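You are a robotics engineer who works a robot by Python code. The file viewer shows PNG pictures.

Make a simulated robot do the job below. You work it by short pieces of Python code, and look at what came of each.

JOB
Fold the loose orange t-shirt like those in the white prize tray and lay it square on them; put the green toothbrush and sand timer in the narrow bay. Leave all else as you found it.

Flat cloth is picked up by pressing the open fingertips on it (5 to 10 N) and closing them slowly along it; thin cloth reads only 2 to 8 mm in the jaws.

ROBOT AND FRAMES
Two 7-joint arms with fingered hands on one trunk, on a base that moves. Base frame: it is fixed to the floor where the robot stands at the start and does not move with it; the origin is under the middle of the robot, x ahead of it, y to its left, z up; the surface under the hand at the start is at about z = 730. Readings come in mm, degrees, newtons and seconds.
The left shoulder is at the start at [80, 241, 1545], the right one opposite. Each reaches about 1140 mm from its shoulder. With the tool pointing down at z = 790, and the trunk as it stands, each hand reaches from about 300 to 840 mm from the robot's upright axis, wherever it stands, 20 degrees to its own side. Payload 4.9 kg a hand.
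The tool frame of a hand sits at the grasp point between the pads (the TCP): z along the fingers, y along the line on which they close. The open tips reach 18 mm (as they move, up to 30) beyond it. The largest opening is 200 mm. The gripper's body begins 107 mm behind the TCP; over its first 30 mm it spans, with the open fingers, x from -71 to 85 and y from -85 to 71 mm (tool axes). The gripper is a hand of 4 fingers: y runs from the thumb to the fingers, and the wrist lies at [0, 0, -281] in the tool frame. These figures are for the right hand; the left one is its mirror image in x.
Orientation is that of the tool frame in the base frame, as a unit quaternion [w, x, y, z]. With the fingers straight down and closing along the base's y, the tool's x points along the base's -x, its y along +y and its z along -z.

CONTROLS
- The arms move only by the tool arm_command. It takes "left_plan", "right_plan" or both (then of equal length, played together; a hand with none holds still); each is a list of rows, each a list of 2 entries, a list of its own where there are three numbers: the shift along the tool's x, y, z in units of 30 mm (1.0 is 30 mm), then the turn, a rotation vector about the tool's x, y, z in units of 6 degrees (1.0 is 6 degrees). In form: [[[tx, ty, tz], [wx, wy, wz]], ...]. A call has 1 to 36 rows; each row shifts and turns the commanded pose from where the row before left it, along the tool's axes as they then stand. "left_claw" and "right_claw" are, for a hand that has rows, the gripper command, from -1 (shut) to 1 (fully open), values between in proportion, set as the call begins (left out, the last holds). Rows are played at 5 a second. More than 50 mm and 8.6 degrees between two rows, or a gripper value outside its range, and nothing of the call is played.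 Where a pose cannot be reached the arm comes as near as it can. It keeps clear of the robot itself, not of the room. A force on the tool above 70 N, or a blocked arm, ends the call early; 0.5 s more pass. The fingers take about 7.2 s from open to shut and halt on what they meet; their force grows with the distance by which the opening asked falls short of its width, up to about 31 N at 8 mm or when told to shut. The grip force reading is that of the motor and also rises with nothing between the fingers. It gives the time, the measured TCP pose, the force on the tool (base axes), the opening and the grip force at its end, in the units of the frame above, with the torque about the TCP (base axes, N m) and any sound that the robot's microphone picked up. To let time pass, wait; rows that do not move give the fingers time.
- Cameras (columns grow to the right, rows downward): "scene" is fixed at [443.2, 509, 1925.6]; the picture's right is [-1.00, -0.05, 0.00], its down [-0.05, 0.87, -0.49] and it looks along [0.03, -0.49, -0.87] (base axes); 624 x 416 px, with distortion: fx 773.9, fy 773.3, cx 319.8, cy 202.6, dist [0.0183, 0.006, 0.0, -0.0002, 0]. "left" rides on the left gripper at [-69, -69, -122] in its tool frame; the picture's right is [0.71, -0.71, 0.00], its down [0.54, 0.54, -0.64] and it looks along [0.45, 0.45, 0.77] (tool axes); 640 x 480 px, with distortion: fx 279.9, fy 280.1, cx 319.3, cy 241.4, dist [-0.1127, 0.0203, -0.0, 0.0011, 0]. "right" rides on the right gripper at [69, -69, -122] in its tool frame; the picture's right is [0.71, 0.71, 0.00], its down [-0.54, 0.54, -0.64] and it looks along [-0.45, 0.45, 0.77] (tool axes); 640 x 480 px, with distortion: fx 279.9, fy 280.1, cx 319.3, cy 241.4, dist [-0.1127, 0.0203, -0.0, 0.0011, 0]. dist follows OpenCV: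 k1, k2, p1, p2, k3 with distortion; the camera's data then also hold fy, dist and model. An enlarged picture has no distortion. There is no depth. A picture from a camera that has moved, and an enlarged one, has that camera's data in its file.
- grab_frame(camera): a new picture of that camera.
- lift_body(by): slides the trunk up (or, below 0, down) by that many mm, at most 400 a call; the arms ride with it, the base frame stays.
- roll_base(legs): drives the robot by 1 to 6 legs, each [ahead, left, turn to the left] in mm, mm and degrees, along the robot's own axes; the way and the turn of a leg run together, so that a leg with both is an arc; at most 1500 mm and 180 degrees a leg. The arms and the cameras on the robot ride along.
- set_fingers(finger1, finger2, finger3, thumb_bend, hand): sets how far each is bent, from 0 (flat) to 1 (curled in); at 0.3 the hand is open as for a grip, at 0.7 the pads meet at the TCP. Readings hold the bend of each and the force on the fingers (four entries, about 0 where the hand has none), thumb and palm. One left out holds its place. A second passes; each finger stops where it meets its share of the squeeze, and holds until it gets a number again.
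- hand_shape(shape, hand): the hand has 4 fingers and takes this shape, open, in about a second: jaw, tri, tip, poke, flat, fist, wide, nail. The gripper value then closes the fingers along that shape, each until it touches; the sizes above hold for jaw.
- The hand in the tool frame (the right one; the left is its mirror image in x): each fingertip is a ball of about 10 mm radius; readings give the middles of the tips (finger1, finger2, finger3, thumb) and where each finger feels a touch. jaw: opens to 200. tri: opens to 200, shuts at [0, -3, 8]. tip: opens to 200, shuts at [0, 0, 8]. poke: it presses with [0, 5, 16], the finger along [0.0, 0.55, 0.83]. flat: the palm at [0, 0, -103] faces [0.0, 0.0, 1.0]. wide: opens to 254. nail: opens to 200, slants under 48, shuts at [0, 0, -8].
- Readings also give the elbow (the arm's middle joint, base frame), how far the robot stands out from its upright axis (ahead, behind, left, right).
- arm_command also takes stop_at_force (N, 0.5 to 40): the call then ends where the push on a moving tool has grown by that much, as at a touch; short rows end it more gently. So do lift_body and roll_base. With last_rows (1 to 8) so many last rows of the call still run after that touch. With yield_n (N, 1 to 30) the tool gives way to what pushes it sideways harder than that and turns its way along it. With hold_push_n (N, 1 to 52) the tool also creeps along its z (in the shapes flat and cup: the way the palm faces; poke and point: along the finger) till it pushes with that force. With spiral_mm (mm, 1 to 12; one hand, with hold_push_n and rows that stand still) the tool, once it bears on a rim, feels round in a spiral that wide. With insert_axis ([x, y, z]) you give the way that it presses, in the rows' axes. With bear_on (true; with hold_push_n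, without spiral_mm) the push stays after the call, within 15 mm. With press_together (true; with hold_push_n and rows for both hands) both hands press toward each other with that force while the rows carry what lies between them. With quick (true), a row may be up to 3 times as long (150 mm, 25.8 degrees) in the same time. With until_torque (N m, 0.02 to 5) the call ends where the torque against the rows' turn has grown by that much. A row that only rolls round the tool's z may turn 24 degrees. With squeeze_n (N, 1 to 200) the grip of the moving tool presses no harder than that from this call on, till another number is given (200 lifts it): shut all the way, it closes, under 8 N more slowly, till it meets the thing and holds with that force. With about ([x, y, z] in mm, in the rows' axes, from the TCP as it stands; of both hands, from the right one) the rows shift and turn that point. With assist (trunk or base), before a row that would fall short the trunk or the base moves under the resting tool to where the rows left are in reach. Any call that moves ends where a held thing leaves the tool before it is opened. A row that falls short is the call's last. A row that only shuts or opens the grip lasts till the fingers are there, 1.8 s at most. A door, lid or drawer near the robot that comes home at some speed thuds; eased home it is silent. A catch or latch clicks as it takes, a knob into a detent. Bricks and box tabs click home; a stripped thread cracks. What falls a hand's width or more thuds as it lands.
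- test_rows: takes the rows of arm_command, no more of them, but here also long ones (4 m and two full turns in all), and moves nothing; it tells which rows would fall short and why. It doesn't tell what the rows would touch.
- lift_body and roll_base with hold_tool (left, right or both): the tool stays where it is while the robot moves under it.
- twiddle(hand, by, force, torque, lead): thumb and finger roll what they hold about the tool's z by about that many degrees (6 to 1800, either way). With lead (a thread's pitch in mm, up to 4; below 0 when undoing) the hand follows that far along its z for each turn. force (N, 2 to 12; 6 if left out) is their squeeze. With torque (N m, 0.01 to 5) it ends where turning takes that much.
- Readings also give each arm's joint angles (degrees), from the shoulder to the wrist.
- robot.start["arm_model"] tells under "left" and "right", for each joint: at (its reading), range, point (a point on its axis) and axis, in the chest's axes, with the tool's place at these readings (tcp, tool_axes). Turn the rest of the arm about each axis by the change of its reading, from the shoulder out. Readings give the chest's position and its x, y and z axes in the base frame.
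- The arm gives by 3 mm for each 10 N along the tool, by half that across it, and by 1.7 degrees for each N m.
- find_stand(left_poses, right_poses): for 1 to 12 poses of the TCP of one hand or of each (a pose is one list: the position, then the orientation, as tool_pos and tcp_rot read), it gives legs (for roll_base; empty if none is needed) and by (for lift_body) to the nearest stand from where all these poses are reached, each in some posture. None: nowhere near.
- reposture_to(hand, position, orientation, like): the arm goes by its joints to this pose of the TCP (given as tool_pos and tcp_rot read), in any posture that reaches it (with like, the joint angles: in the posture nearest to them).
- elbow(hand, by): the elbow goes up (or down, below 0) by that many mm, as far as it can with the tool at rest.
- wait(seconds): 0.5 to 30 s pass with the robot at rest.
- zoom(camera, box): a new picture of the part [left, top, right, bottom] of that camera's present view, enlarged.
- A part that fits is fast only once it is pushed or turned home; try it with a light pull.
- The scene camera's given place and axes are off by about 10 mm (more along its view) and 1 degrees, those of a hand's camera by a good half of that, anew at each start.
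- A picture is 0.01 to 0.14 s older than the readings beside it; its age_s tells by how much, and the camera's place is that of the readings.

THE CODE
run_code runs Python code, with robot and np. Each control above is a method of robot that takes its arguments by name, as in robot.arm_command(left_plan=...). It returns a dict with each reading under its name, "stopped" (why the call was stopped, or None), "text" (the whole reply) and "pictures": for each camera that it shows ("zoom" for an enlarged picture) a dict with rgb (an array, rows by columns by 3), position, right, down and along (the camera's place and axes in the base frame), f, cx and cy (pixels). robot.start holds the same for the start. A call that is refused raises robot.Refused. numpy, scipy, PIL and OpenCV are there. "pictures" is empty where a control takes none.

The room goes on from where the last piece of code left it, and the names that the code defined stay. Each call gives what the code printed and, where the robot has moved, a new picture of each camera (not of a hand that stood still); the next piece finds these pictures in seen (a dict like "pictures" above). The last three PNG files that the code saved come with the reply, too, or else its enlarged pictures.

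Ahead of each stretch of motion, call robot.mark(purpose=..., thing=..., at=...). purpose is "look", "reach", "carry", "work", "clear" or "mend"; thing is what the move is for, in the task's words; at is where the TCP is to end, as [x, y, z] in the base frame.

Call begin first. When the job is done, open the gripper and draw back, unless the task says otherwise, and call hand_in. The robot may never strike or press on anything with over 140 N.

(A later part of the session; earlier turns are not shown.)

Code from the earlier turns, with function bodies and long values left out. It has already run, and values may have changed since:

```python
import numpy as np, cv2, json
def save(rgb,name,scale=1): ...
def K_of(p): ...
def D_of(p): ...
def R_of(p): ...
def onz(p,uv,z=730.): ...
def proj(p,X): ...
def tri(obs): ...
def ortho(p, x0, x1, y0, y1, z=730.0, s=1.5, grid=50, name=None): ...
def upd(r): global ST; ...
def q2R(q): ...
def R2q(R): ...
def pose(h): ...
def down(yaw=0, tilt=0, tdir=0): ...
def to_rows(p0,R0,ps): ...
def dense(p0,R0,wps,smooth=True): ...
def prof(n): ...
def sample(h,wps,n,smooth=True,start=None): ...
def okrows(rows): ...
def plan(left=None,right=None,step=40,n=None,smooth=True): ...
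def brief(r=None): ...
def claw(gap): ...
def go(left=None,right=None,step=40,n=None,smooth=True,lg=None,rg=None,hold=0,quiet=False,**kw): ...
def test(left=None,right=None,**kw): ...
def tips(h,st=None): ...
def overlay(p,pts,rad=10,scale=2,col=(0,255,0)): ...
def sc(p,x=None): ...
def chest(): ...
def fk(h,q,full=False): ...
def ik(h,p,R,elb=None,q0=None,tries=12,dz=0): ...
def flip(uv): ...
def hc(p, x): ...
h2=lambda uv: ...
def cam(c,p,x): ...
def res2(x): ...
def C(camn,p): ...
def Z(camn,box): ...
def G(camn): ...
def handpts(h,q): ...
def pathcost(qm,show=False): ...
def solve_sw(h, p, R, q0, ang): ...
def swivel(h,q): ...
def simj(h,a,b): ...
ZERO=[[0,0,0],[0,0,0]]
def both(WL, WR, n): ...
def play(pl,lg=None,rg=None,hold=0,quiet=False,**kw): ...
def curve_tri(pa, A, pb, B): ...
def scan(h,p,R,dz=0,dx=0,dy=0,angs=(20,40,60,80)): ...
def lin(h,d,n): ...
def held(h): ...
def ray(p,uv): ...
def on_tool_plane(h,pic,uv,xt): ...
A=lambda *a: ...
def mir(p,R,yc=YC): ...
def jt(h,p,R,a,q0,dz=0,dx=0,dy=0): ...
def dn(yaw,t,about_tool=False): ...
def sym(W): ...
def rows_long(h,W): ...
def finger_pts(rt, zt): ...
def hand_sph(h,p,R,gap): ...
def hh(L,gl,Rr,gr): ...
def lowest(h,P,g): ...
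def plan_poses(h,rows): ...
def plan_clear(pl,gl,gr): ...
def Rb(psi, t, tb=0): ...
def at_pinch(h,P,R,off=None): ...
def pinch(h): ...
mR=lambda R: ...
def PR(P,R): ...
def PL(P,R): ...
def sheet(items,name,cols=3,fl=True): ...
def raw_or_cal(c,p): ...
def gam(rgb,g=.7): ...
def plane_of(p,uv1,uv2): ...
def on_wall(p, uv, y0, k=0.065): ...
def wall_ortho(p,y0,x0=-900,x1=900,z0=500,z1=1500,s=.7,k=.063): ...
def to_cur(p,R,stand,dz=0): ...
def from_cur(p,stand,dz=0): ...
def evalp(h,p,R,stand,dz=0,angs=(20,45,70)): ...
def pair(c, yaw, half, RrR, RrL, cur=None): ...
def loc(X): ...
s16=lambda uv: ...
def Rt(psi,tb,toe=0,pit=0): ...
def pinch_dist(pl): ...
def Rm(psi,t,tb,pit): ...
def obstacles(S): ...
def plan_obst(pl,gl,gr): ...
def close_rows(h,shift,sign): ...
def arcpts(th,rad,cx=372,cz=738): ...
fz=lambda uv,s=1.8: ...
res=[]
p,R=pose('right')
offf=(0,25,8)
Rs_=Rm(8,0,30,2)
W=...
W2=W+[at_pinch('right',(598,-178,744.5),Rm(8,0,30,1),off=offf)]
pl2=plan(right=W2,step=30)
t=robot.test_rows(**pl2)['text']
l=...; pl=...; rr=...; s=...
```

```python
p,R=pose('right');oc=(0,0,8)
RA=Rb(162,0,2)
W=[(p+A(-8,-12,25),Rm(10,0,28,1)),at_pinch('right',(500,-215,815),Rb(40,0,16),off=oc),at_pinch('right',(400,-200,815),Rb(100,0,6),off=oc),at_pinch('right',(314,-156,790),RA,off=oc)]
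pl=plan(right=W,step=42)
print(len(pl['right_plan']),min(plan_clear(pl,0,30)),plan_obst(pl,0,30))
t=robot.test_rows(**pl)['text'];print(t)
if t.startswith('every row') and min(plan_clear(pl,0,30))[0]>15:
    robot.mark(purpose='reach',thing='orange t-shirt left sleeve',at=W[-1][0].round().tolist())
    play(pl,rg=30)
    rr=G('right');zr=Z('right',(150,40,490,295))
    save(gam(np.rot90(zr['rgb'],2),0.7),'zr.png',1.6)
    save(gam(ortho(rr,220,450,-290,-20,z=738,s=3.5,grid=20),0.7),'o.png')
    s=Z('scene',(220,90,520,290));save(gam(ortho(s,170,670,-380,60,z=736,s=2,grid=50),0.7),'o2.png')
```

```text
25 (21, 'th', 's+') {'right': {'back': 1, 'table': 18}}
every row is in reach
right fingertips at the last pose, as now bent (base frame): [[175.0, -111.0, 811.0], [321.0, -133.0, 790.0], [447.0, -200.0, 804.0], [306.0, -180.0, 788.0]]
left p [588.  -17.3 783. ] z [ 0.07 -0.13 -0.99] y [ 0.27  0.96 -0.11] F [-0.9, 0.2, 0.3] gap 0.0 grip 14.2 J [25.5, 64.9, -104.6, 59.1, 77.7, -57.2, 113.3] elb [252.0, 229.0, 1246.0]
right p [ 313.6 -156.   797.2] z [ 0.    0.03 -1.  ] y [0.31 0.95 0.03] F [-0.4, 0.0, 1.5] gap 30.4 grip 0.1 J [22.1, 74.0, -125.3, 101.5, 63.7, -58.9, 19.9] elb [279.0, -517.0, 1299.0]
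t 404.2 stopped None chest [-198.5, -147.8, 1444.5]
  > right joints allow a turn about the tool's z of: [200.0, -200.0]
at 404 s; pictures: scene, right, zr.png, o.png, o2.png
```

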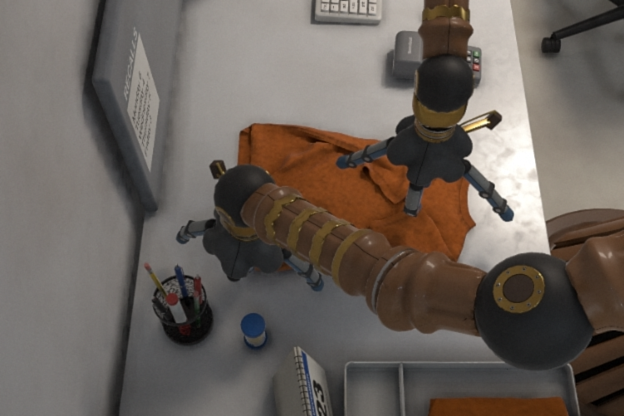

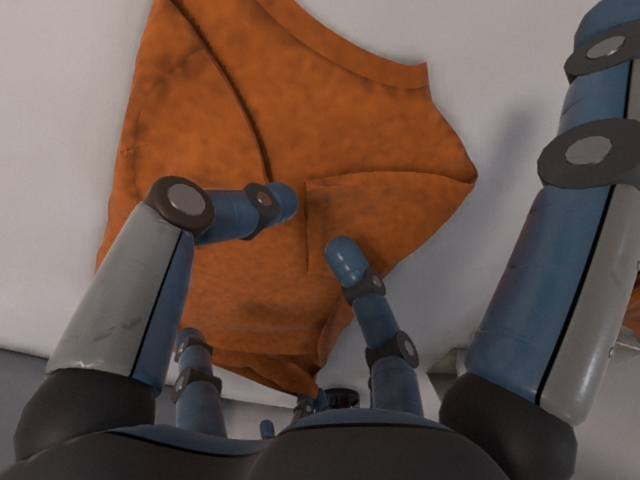

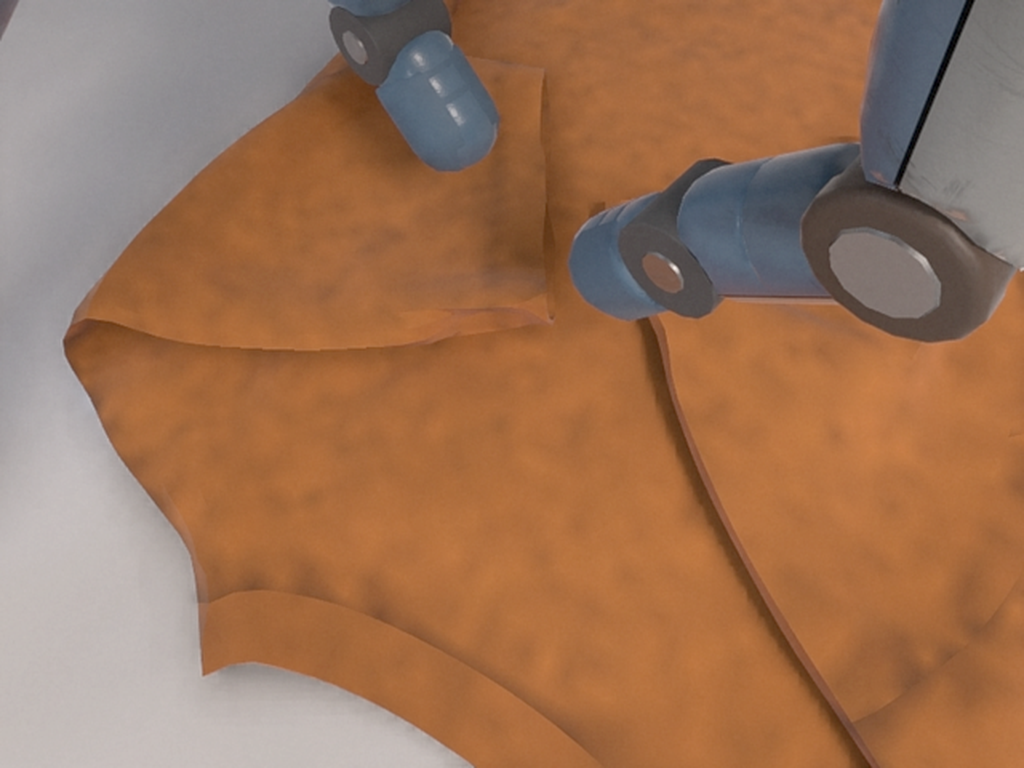

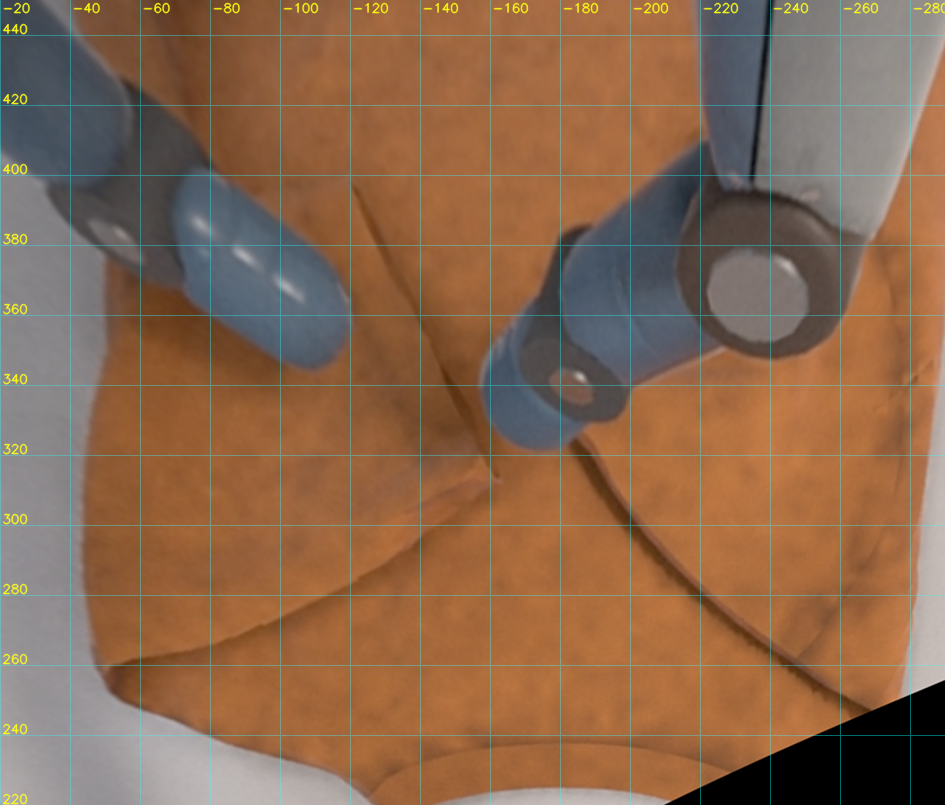

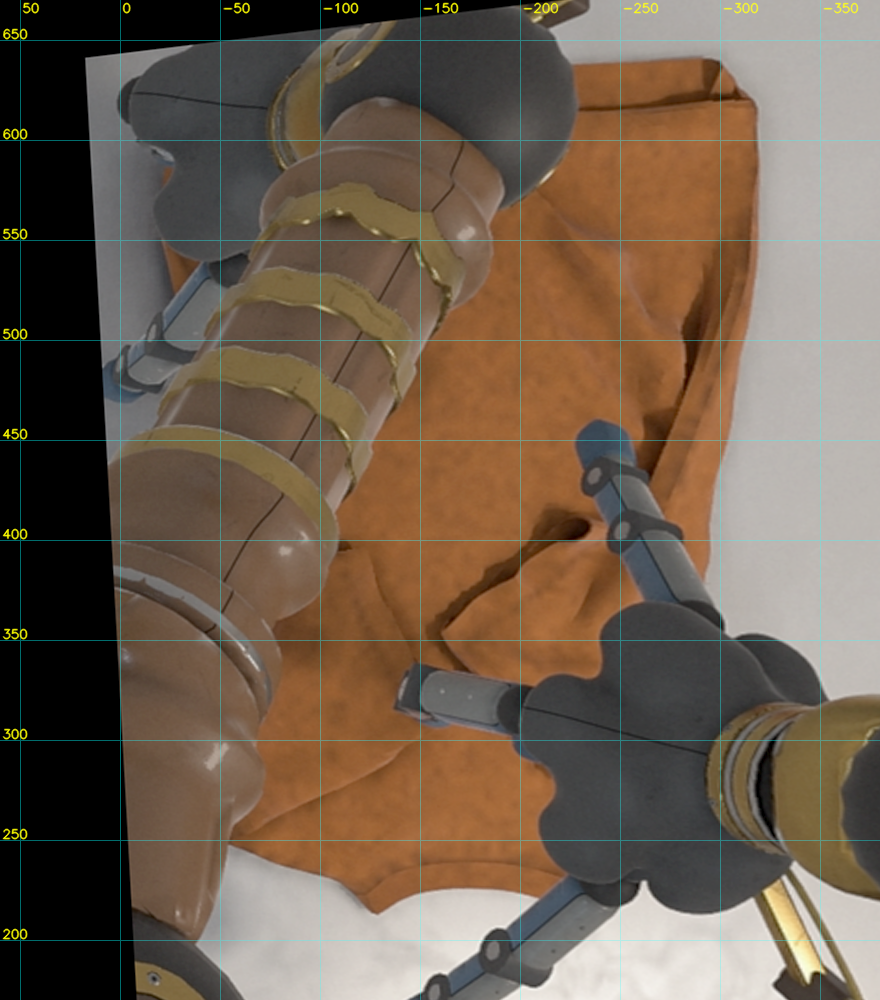

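```python
oc=(0,0,8)
dd=A(0.62,-0.78,0);Apt=A(324,-171,744.5);cen=Apt+dd*30
RA=Rb(218.5,0,0)
print(RA.apply([0,1,0]).round(2))
W=[at_pinch('right',cen+A(-4,6,25),Rb(205,0,0),off=oc),at_pinch('right',cen,RA,off=oc)]
pl=plan(right=W,step=35)
print(len(pl['right_plan']),min(plan_clear(pl,0,40)),plan_obst(pl,0,40))
t=robot.test_rows(**pl)['text'];print(t)
if t.startswith('every row') and min(plan_clear(pl,0,40))[0]>15:
    robot.mark(purpose='reach',thing='orange t-shirt right sleeve',at=W[-1][0].round().tolist())
    play(pl,rg=40)
    print(tips('right').round(1))
    zr=Z('right',(170,90,470,315))
    save(gam(np.rot90(zr['rgb'],2),0.7),'zr.png',1.6)
    zs=Z('scene',(340,130,490,230));save(gam(zs['rgb'],0.65),'zs.png',1.6)
```

```text
[-0.62  0.78  0.  ]
12 (97, 's+', 's-') {'right': {'table': 3}}
every row is in reach
right fingertips at the last pose, as now bent (base frame): [[229.0, -286.0, 765.0], [328.0, -176.0, 745.0], [452.0, -107.0, 761.0], [358.0, -214.0, 745.0]]
left p [588.1 -17.2 783. ] z [ 0.07 -0.13 -0.99] y [ 0.27  0.96 -0.11] F [-0.1, 0.9, -0.8] gap 0.0 grip 14.0 J [25.5, 65.0, -104.6, 59.2, 77.7, -57.3, 113.4] elb [252.0, 230.0, 1245.0]
right p [ 343.  -194.1  752.9] z [-0.  0. -1.] y [-0.62  0.78  0.  ] F [-0.9, -0.8, 1.0] gap 40.3 grip 0.1 J [21.2, 74.4, -130.2, 94.1, 66.7, -53.0, -41.8] elb [280.0, -512.0, 1297.0]
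t 407.1 stopped None chest [-198.4, -147.7, 1443.6]
  > right joints allow a turn about the tool's z of: [260.0, -130.0]
[[ 228.7 -285.   766. ]
 [ 324.5 -172.   745. ]
 [ 452.6 -106.5  761. ]
 [ 361.5 -216.2  745.3]]
at 407 s; pictures: scene, right, zr.png, zs.png
```

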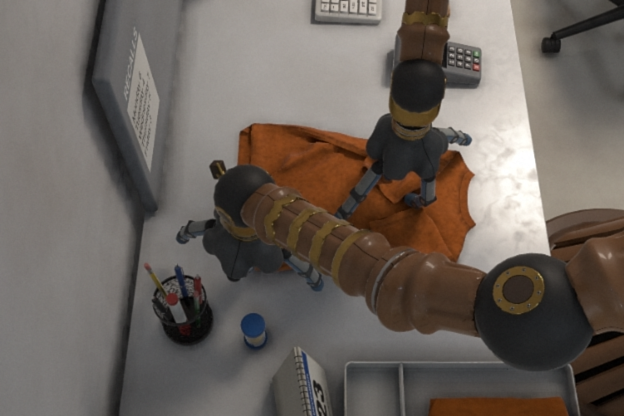

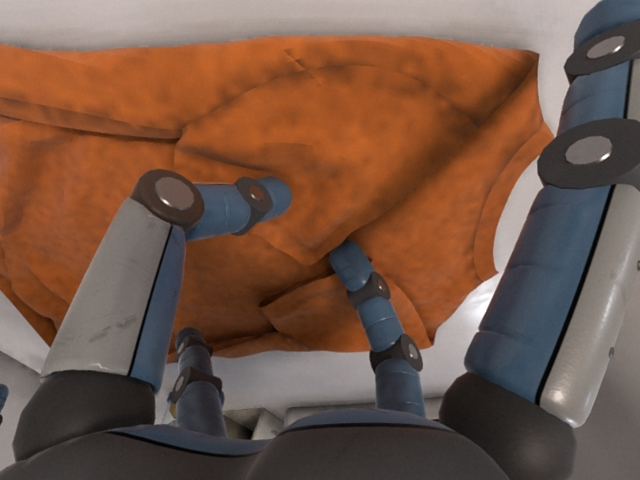

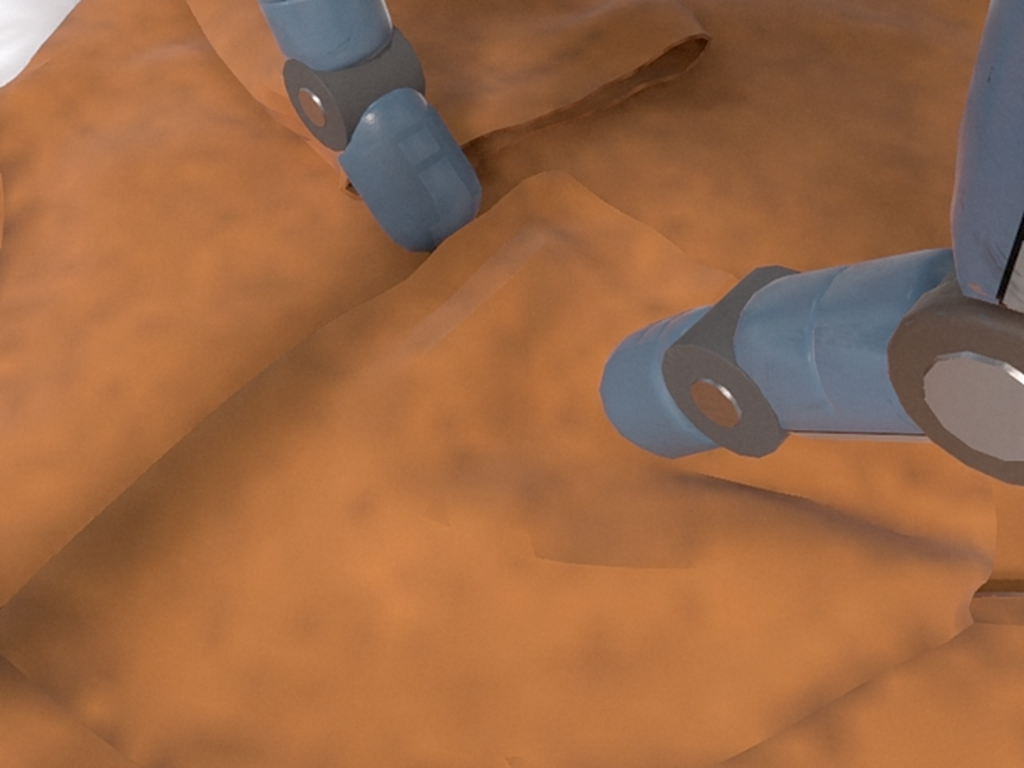

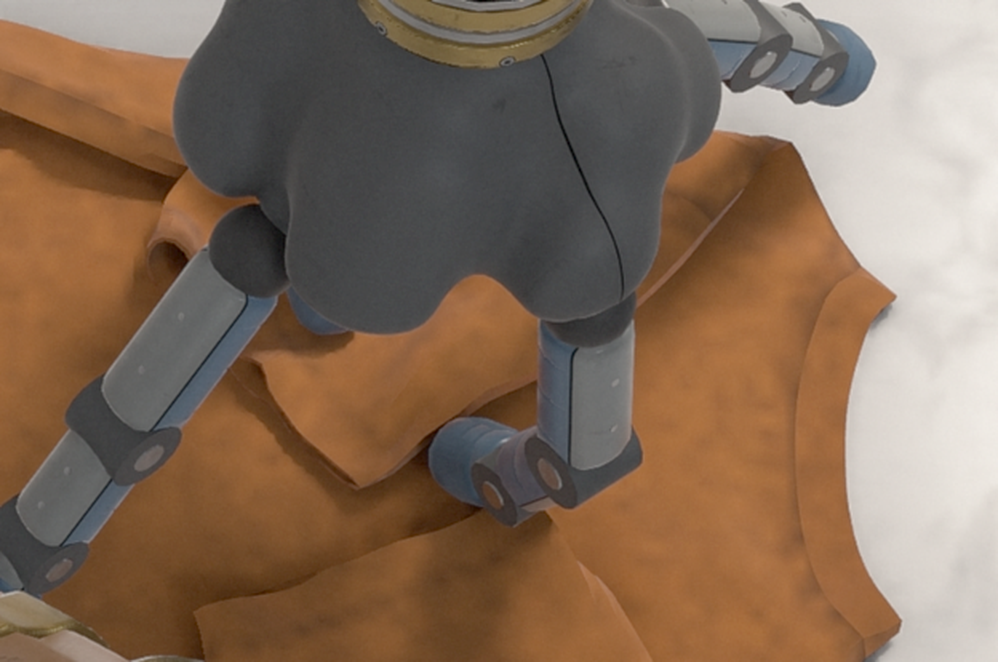

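```python
def scoop_rows(h,dirv,shift,n,dz=1.0,tail=4):
    p,R=pose(h);d=np.array(dirv,float);d[2]=0;d/=np.linalg.norm(d)
    return to_rows(p,R,[(p+d*shift*(i+1)/n+A(0,0,dz*((i+1)/n)**2),R) for i in range(n)])+[ZERO]*tail
r=upd(robot.arm_command(right_plan=scoop_rows('right',dd,17,7,dz=0.5),right_claw=-1,squeeze_n=14))
brief(r);print(held('right'),pinch('right').round(1))
zr=Z('right',(170,90,470,315))
save(gam(np.rot90(zr['rgb'],2),0.7),'zr.png',1.6)
zs=Z('scene',(340,130,490,230));save(gam(zs['rgb'],0.65),'zs.png',1.6)
```

```text
left p [587.8 -17.4 783.1] z [ 0.07 -0.13 -0.99] y [ 0.27  0.96 -0.11] F [0.0, 0.9, -0.9] gap 0.0 grip 14.4 J [25.5, 64.9, -104.5, 59.1, 77.7, -57.2, 113.4] elb [252.0, 229.0, 1245.0]
right p [ 353.5 -207.2  755.1] z [-0.  0. -1.] y [-0.62  0.78  0.  ] F [-1.4, -0.4, 8.2] gap 0.0 grip 13.8 J [22.5, 74.9, -130.2, 93.5, 67.7, -52.5, -44.0] elb [279.0, -522.0, 1301.0]
t 409.7 stopped None chest [-199.0, -147.9, 1443.6]
  > right joints allow a turn about the tool's z of: [270.0, -130.0]
(17.7, [-0.0, 8.0, 11.0], [-1.0, -9.0, 10.0], 13.8) [ 354.1 -207.1  744.3]
at 410 s; pictures: scene, right, zr.png, zs.png
```

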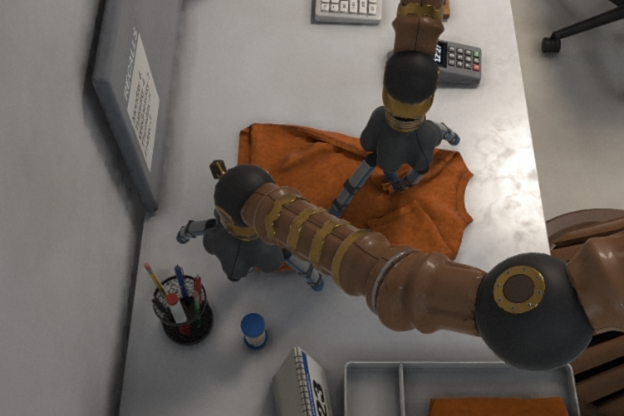

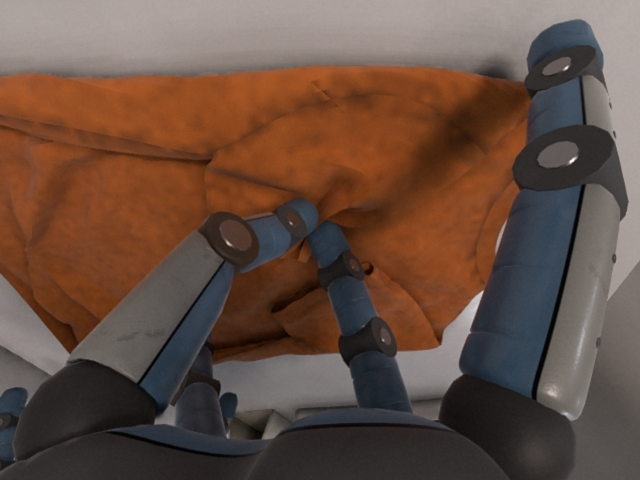

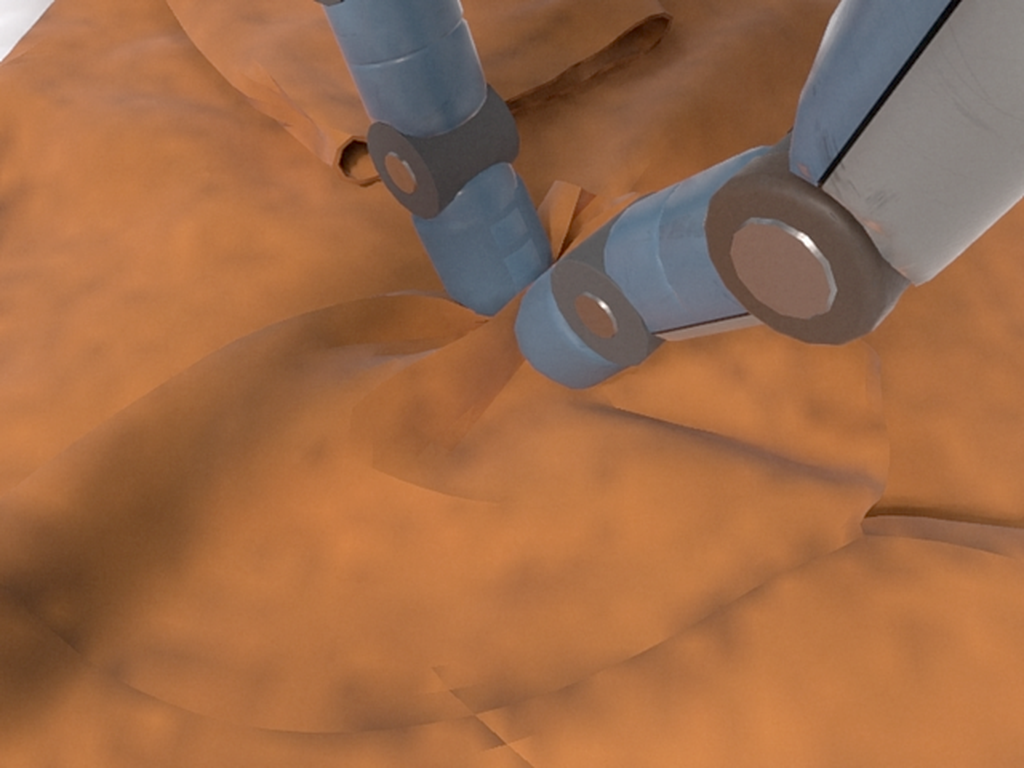

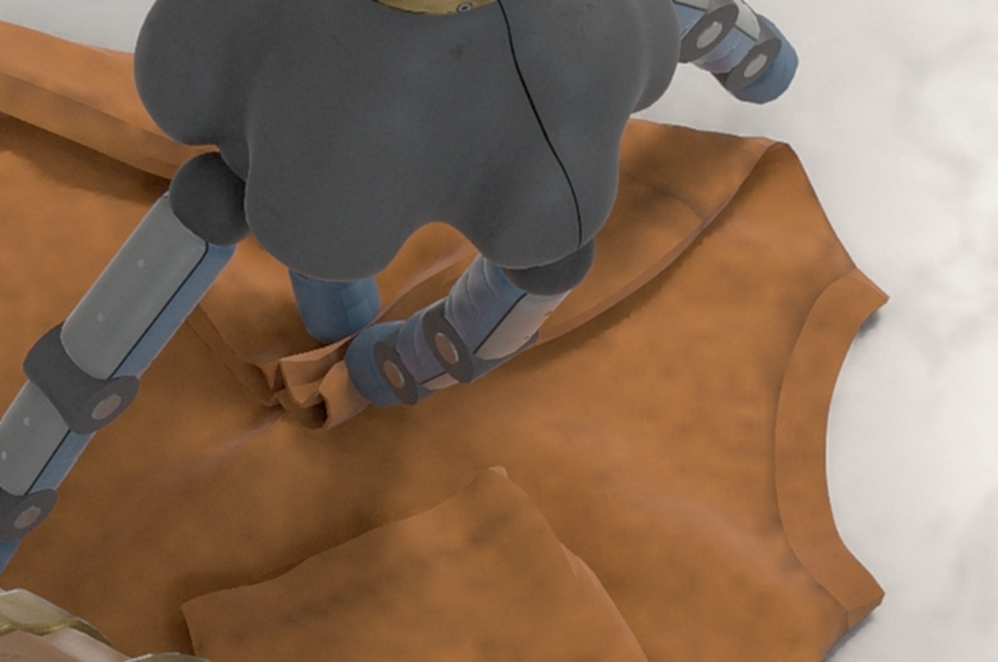

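```python
P0=pinch('right')
W=[at_pinch('right',P0+A(-3,0,18),Rb(216,0,0)),at_pinch('right',P0+A(-8,-8,42),Rb(208,0,2))]
robot.mark(purpose='work',thing='orange t-shirt right sleeve',at=[330,-372,800])
go(right=W,n=5)
print(held('right'),pinch('right').round(1))
zr=Z('right',(130,40,510,325))
save(gam(np.rot90(zr['rgb'],2),0.7),'zr.png',1.6)
zs=Z('scene',(340,120,490,220));save(gam(zs['rgb'],0.65),'zs.png',1.6)
```

```text
left p [588.  -17.6 783.1] z [ 0.07 -0.13 -0.99] y [ 0.27  0.96 -0.11] F [-0.2, 1.1, -0.1] gap 0.0 grip 14.0 J [25.5, 64.9, -104.6, 59.0, 77.7, -57.2, 113.3] elb [252.0, 229.0, 1246.0]
right p [ 344.9 -215.8  795.3] z [ 0.01  0.03 -1.  ] y [-0.47  0.88  0.03] F [-0.3, 0.4, 0.9] gap 0.0 grip 14.0 J [27.2, 77.1, -128.2, 100.8, 65.8, -54.6, -32.5] elb [272.0, -557.0, 1320.0]
t 411.1 stopped None chest [-198.5, -148.3, 1444.8]
  > right joints allow a turn about the tool's z of: [260.0, -140.0]
(17.7, [-0.0, 8.0, 11.0], [-1.0, -9.0, 10.0], 14.0) [ 345.6 -215.5  784.6]
at 412 s; pictures: scene, right, zr.png, zs.png
```

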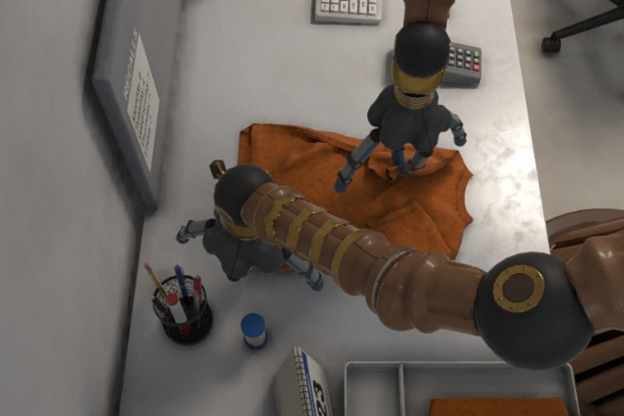

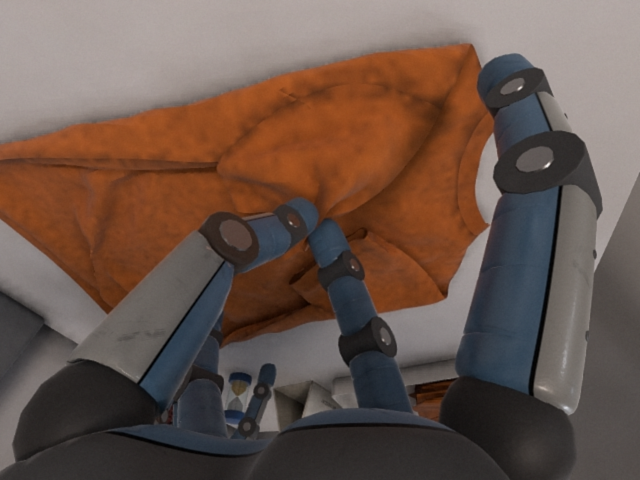

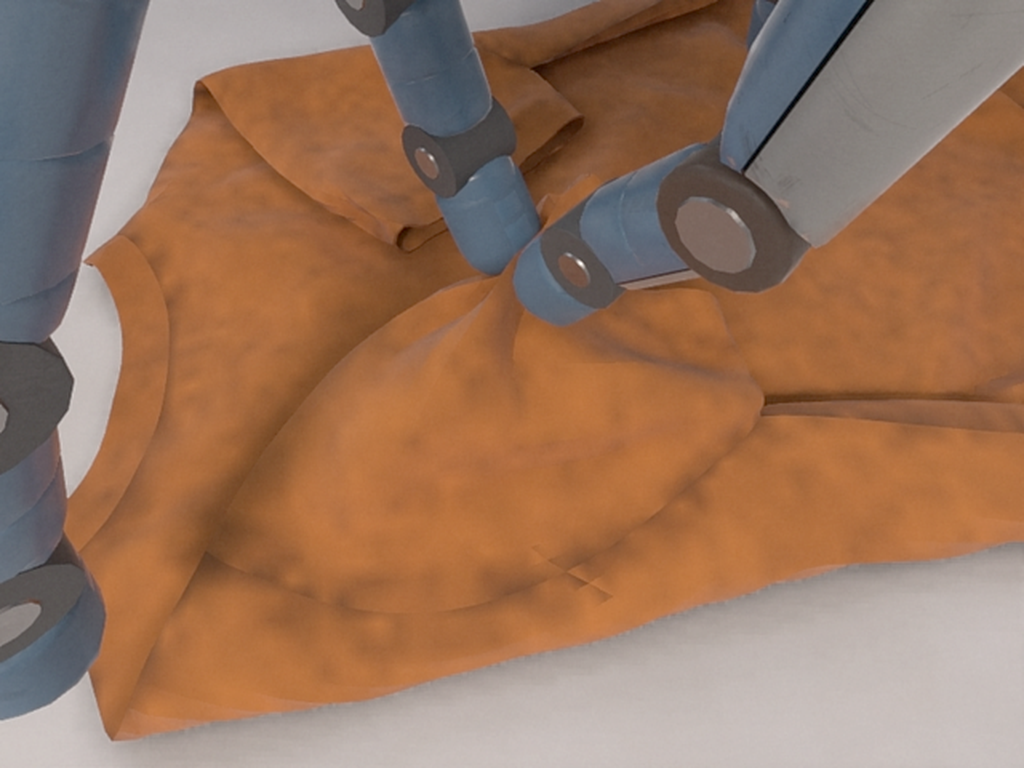

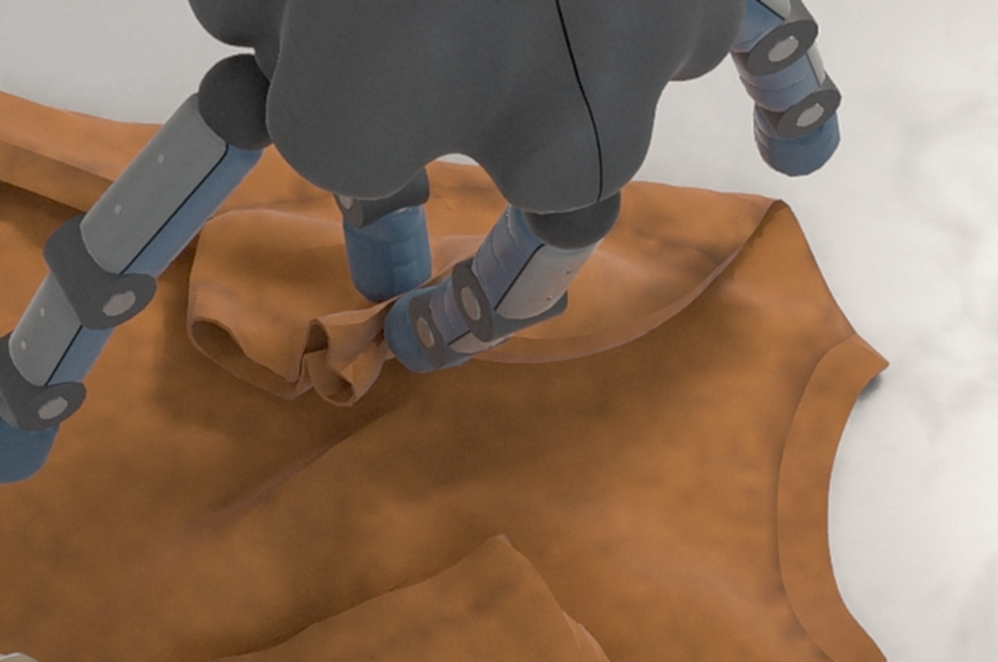

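```python
WR=[at_pinch('right',(340,-250,808),Rb(198,0,10)),at_pinch('right',(334,-295,812),Rb(188,0,20)),at_pinch('right',(328,-338,790),Rb(180,0,28))]
WL=[at_pinch('left',(603,-55,788),mR(Rm(22,0,8,-6))),at_pinch('left',(615,-98,786),mR(Rm(29,0,8,-7))),at_pinch('left',(620,-130,757),mR(Rm(35,0,6,-7)))]
pl,d=both(WL,WR,11)
print(min(plan_clear(pl,0,0)),plan_obst(pl,0,0))
t=robot.test_rows(**pl)['text'];print(t)
```

```text
(137, 'th', 's-') {'left': {'timer': 42, 'pens': 24, 'back': 23, 'table': 3}, 'right': {'term': 15, 'table': 46}}
every row is in reach
left fingertips at the last pose, as now bent (base frame): [[713.0, -193.0, 782.0], [624.0, -123.0, 758.0], [528.0, -61.0, 745.0], [614.0, -137.0, 757.0]]
right fingertips at the last pose, as now bent (base frame): [[213.0, -340.0, 794.0], [328.0, -329.0, 793.0], [444.0, -340.0, 794.0], [328.0, -346.0, 786.0]]
at 414 s; pictures: scene
```

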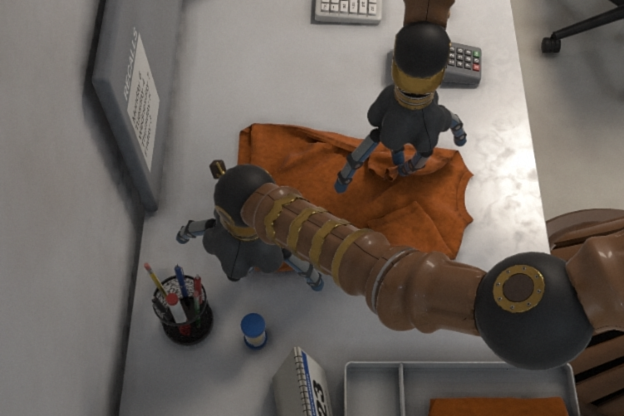

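```python
WR=[at_pinch('right',(340,-250,808),Rb(198,0,10)),at_pinch('right',(334,-295,812),Rb(188,0,18)),at_pinch('right',(328,-338,793),Rb(180,0,24))]
WL=[at_pinch('left',(603,-55,788),mR(Rm(22,0,7,-5))),at_pinch('left',(615,-98,787),mR(Rm(29,0,6,-5))),at_pinch('left',(620,-129,763),mR(Rm(35,0,4,-5)))]
pl,d=both(WL,WR,11)
print(min(plan_clear(pl,0,0)),plan_obst(pl,0,0))
t=robot.test_rows(**pl)['text'];print(t)
if t.startswith('every row'):
    robot.mark(purpose='work',thing='orange t-shirt left side',at=WL[-1][0].round().tolist())
    play(pl)
    print(held('left'),held('right'))
    s=Z('scene',(220,90,520,290));l=G('left');rr=G('right')
    save(gam(ortho(s,170,670,-400,40,z=736,s=2,grid=50),0.7),'o.png')
    save(gam(np.rot90(l['rgb'],2),0.9),'l.png',1.5);save(gam(np.rot90(rr['rgb'],2),0.7),'r.png',1.5)
```

```text
(137, 'th', 's-') {'left': {'timer': 42, 'pens': 24, 'back': 22, 'table': 15}, 'right': {'term': 22, 'table': 49}}
every row is in reach
left fingertips at the last pose, as now bent (base frame): [[714.0, -193.0, 782.0], [624.0, -122.0, 764.0], [527.0, -60.0, 756.0], [614.0, -137.0, 763.0]]
right fingertips at the last pose, as now bent (base frame): [[213.0, -339.0, 798.0], [328.0, -329.0, 796.0], [444.0, -339.0, 797.0], [328.0, -346.0, 790.0]]
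left p [ 619.9 -125.6  775.1] z [ 0.09 -0.07 -0.99] y [ 0.58  0.82 -0.01] F [0.8, 1.2, 0.1] gap 0.0 grip 14.1 J [5.7, 64.3, -100.5, 39.4, 80.5, -57.1, 92.9] elb [275.0, 92.0, 1245.0]
right p [ 328.  -342.1  803.2] z [-0.    0.41 -0.91] y [-0.    0.91  0.41] F [-0.3, -1.8, 0.1] gap 0.0 grip 13.6 J [57.5, 75.1, -130.5, 104.3, 79.9, -37.1, -42.2] elb [129.0, -731.0, 1305.0]
t 420.3 stopped None chest [-198.9, -150.3, 1445.5]
  > left joints allow a turn about the tool's z of: [260.0, -80.0]
  > right joints allow a turn about the tool's z of: [260.0, -130.0]
(18.0, [-0.0, 6.0, 11.0], [-0.0, -12.0, 12.0], 14.1) (19.5, [1.0, 10.0, 12.0], [-1.0, -9.0, 10.0], 13.6)
at 420 s; pictures: scene, right, left, o.png, l.png, r.png
```

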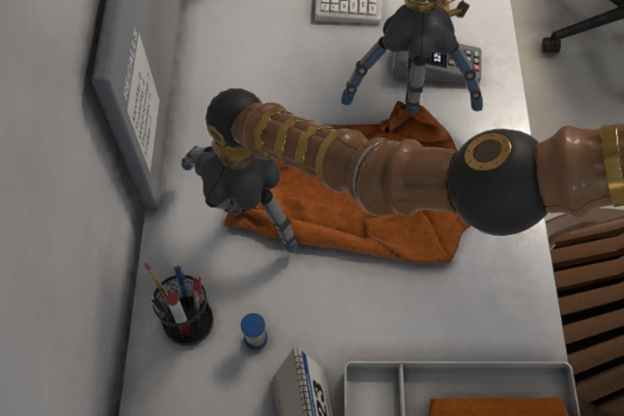

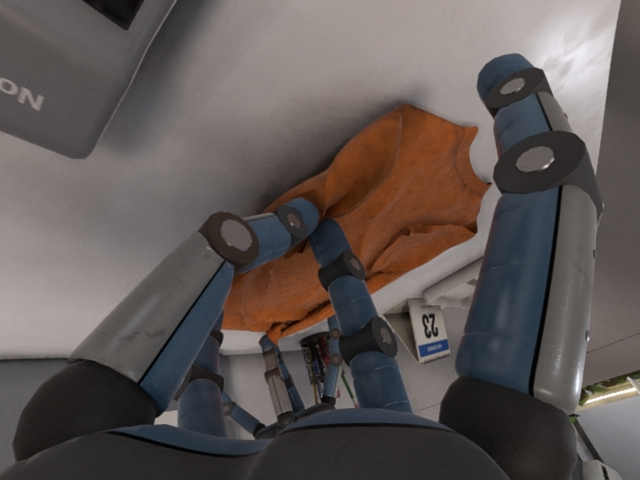

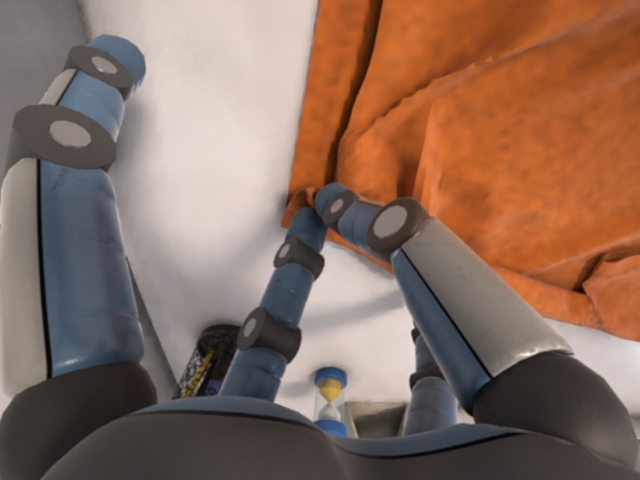

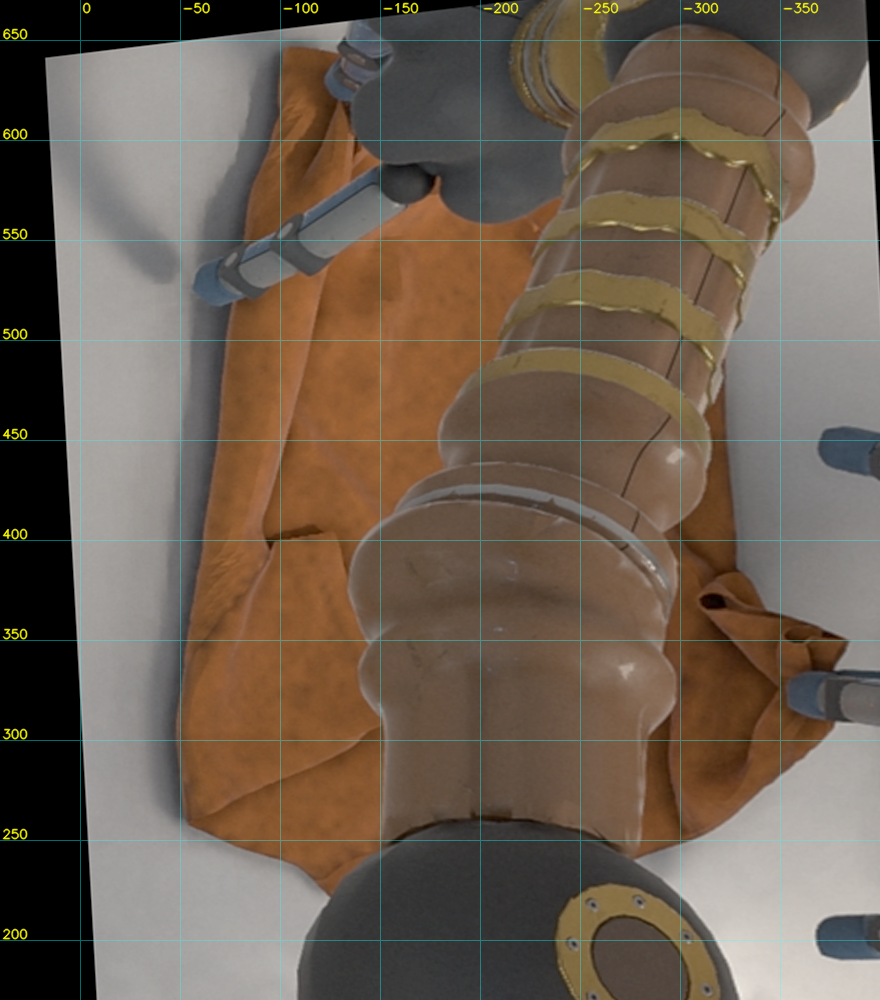

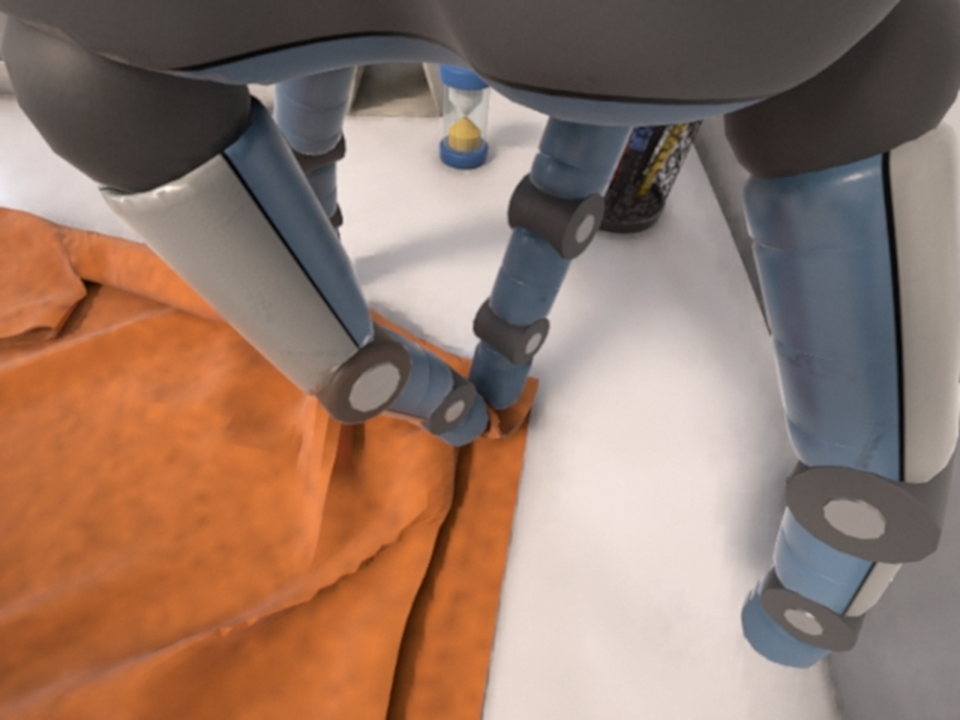

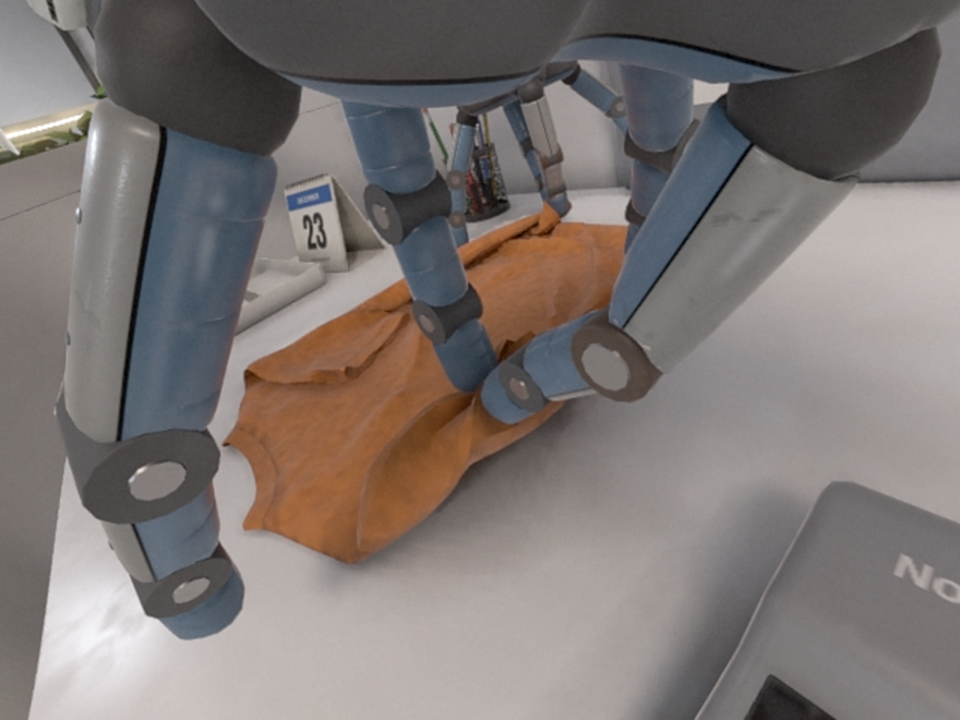

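```python
save(gam(ortho(l,440,680,-360,-20,z=736,s=3,grid=20),0.9),'o.png')
zr=Z('right',(180,260,400,425));save(gam(np.rot90(zr['rgb'],2),0.7),'zr.png',1.6)
zs=Z('scene',(210,170,345,260));save(gam(zs['rgb'],0.65),'zs.png',1.6)
```

```text
at 420 s; pictures: o.png, zr.png, zs.png
```

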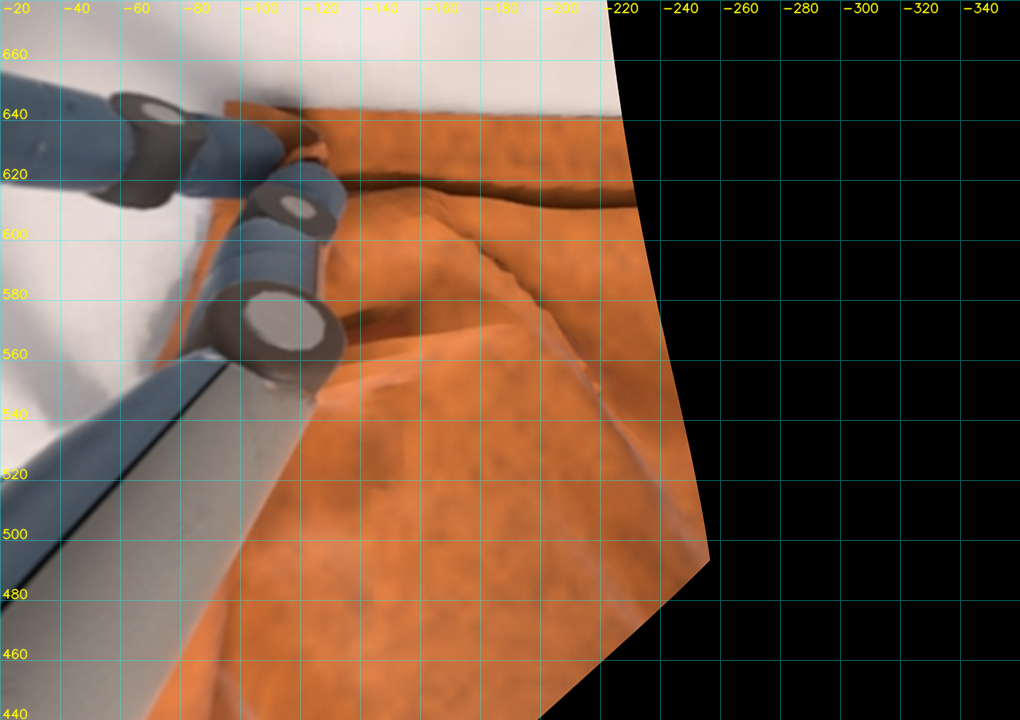

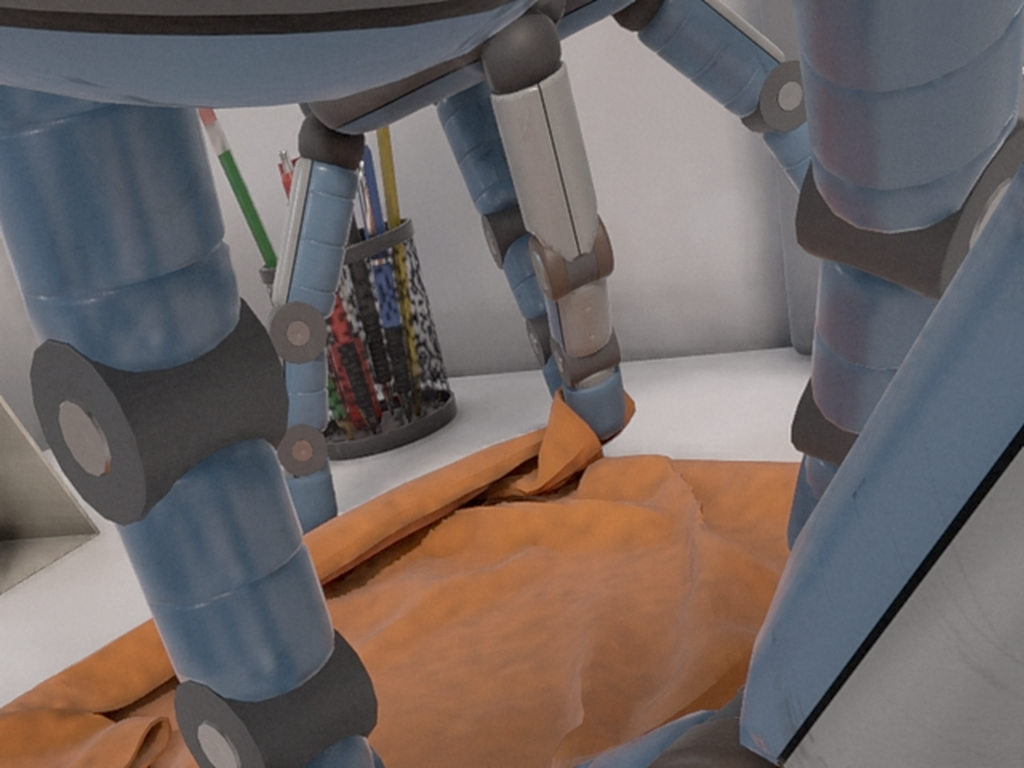

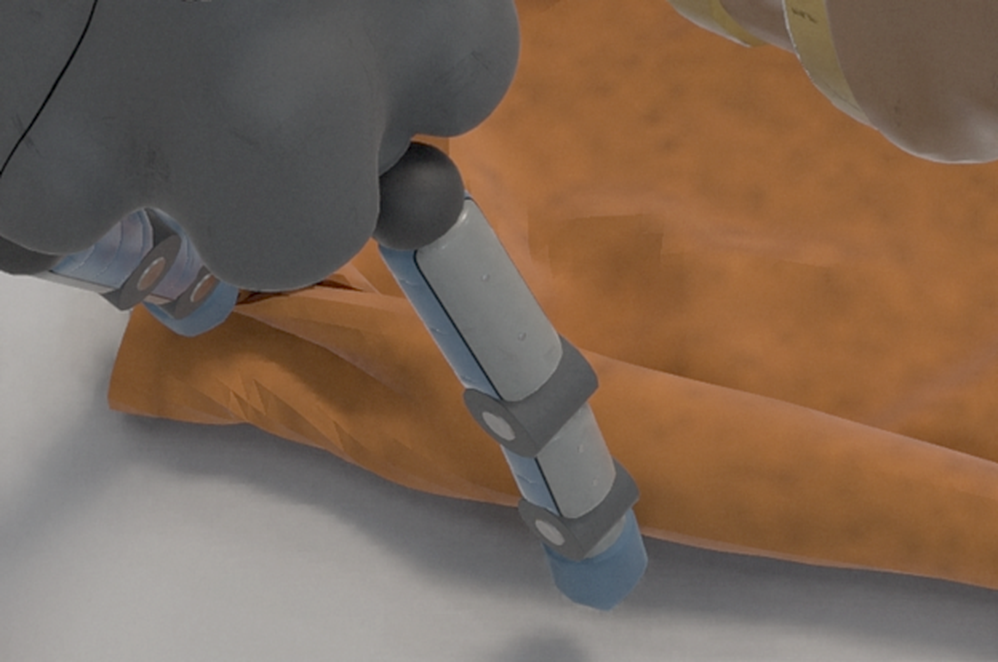

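```python
oc=(0,0,9)
R0=mR(Rm(35,0,4,-4))
pl0=plan(left=[at_pinch('left',(621,-137,756),R0,off=oc)],n=2)
W=[at_pinch('left',(620,-152,756),R0,off=oc),at_pinch('left',(616,-176,764),R0,off=oc),at_pinch('left',(600,-182,800),mR(Rm(42,0,4,-3)),off=oc)]
print(robot.test_rows(**plan(left=W))['text'].split('\n')[0],plan_obst(plan(left=W),22,0),min(plan_clear(plan(left=W),22,0)))
robot.mark(purpose='clear',thing='orange t-shirt left hem corner',at=W[-1][0].round().tolist())
play(pl0,quiet=True)
p,R=pose('left')
ps=[(p+(W[0][0]-p)*(i+1)/4,R0) for i in range(4)]+[(W[0][0]+(W[1][0]-W[0][0])*(i+1)/2,R0) for i in range(2)]
mid=(W[1][0]*0.45+W[2][0]*0.55+A(4,-3,0),mR(Rm(38,0,4,-3)))
ps+=[mid,W[2]]
r=upd(robot.arm_command(left_plan=to_rows(p,R,ps),left_claw=claw(22)));brief(r)
l=G('left');save(gam(np.rot90(l['rgb'],2),0.9),'l.png',1.5)
zr=Z('right',(180,260,400,425));save(gam(np.rot90(zr['rgb'],2),0.7),'zr.png',1.6)
zs=Z('scene',(210,170,345,260));save(gam(zs['rgb'],0.65),'zs.png',1.6)
```

```text
every row is in reach {'left': {'back': 7, 'table': 17}} (148, 'th', 's-')
left p [ 597.7 -180.6  809.9] z [ 0.06 -0.07 -1.  ] y [ 0.67  0.74 -0.02] F [0.5, 1.8, -1.2] gap 24.0 grip 0.0 J [4.0, 67.3, -101.4, 45.5, 81.1, -60.9, 93.3] elb [285.0, 81.0, 1265.0]
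right p [ 327.8 -341.8  803.3] z [-0.    0.41 -0.91] y [-0.    0.91  0.41] F [0.2, -1.5, -0.3] gap 0.0 grip 13.8 J [57.5, 75.1, -130.5, 104.3, 80.0, -37.1, -42.2] elb [129.0, -731.0, 1304.0]
t 423.5 stopped None chest [-199.2, -149.9, 1444.8]
  > left joints allow a turn about the tool's z of: [260.0, -80.0]
at 423 s; pictures: scene, left, l.png, zr.png, zs.png
```

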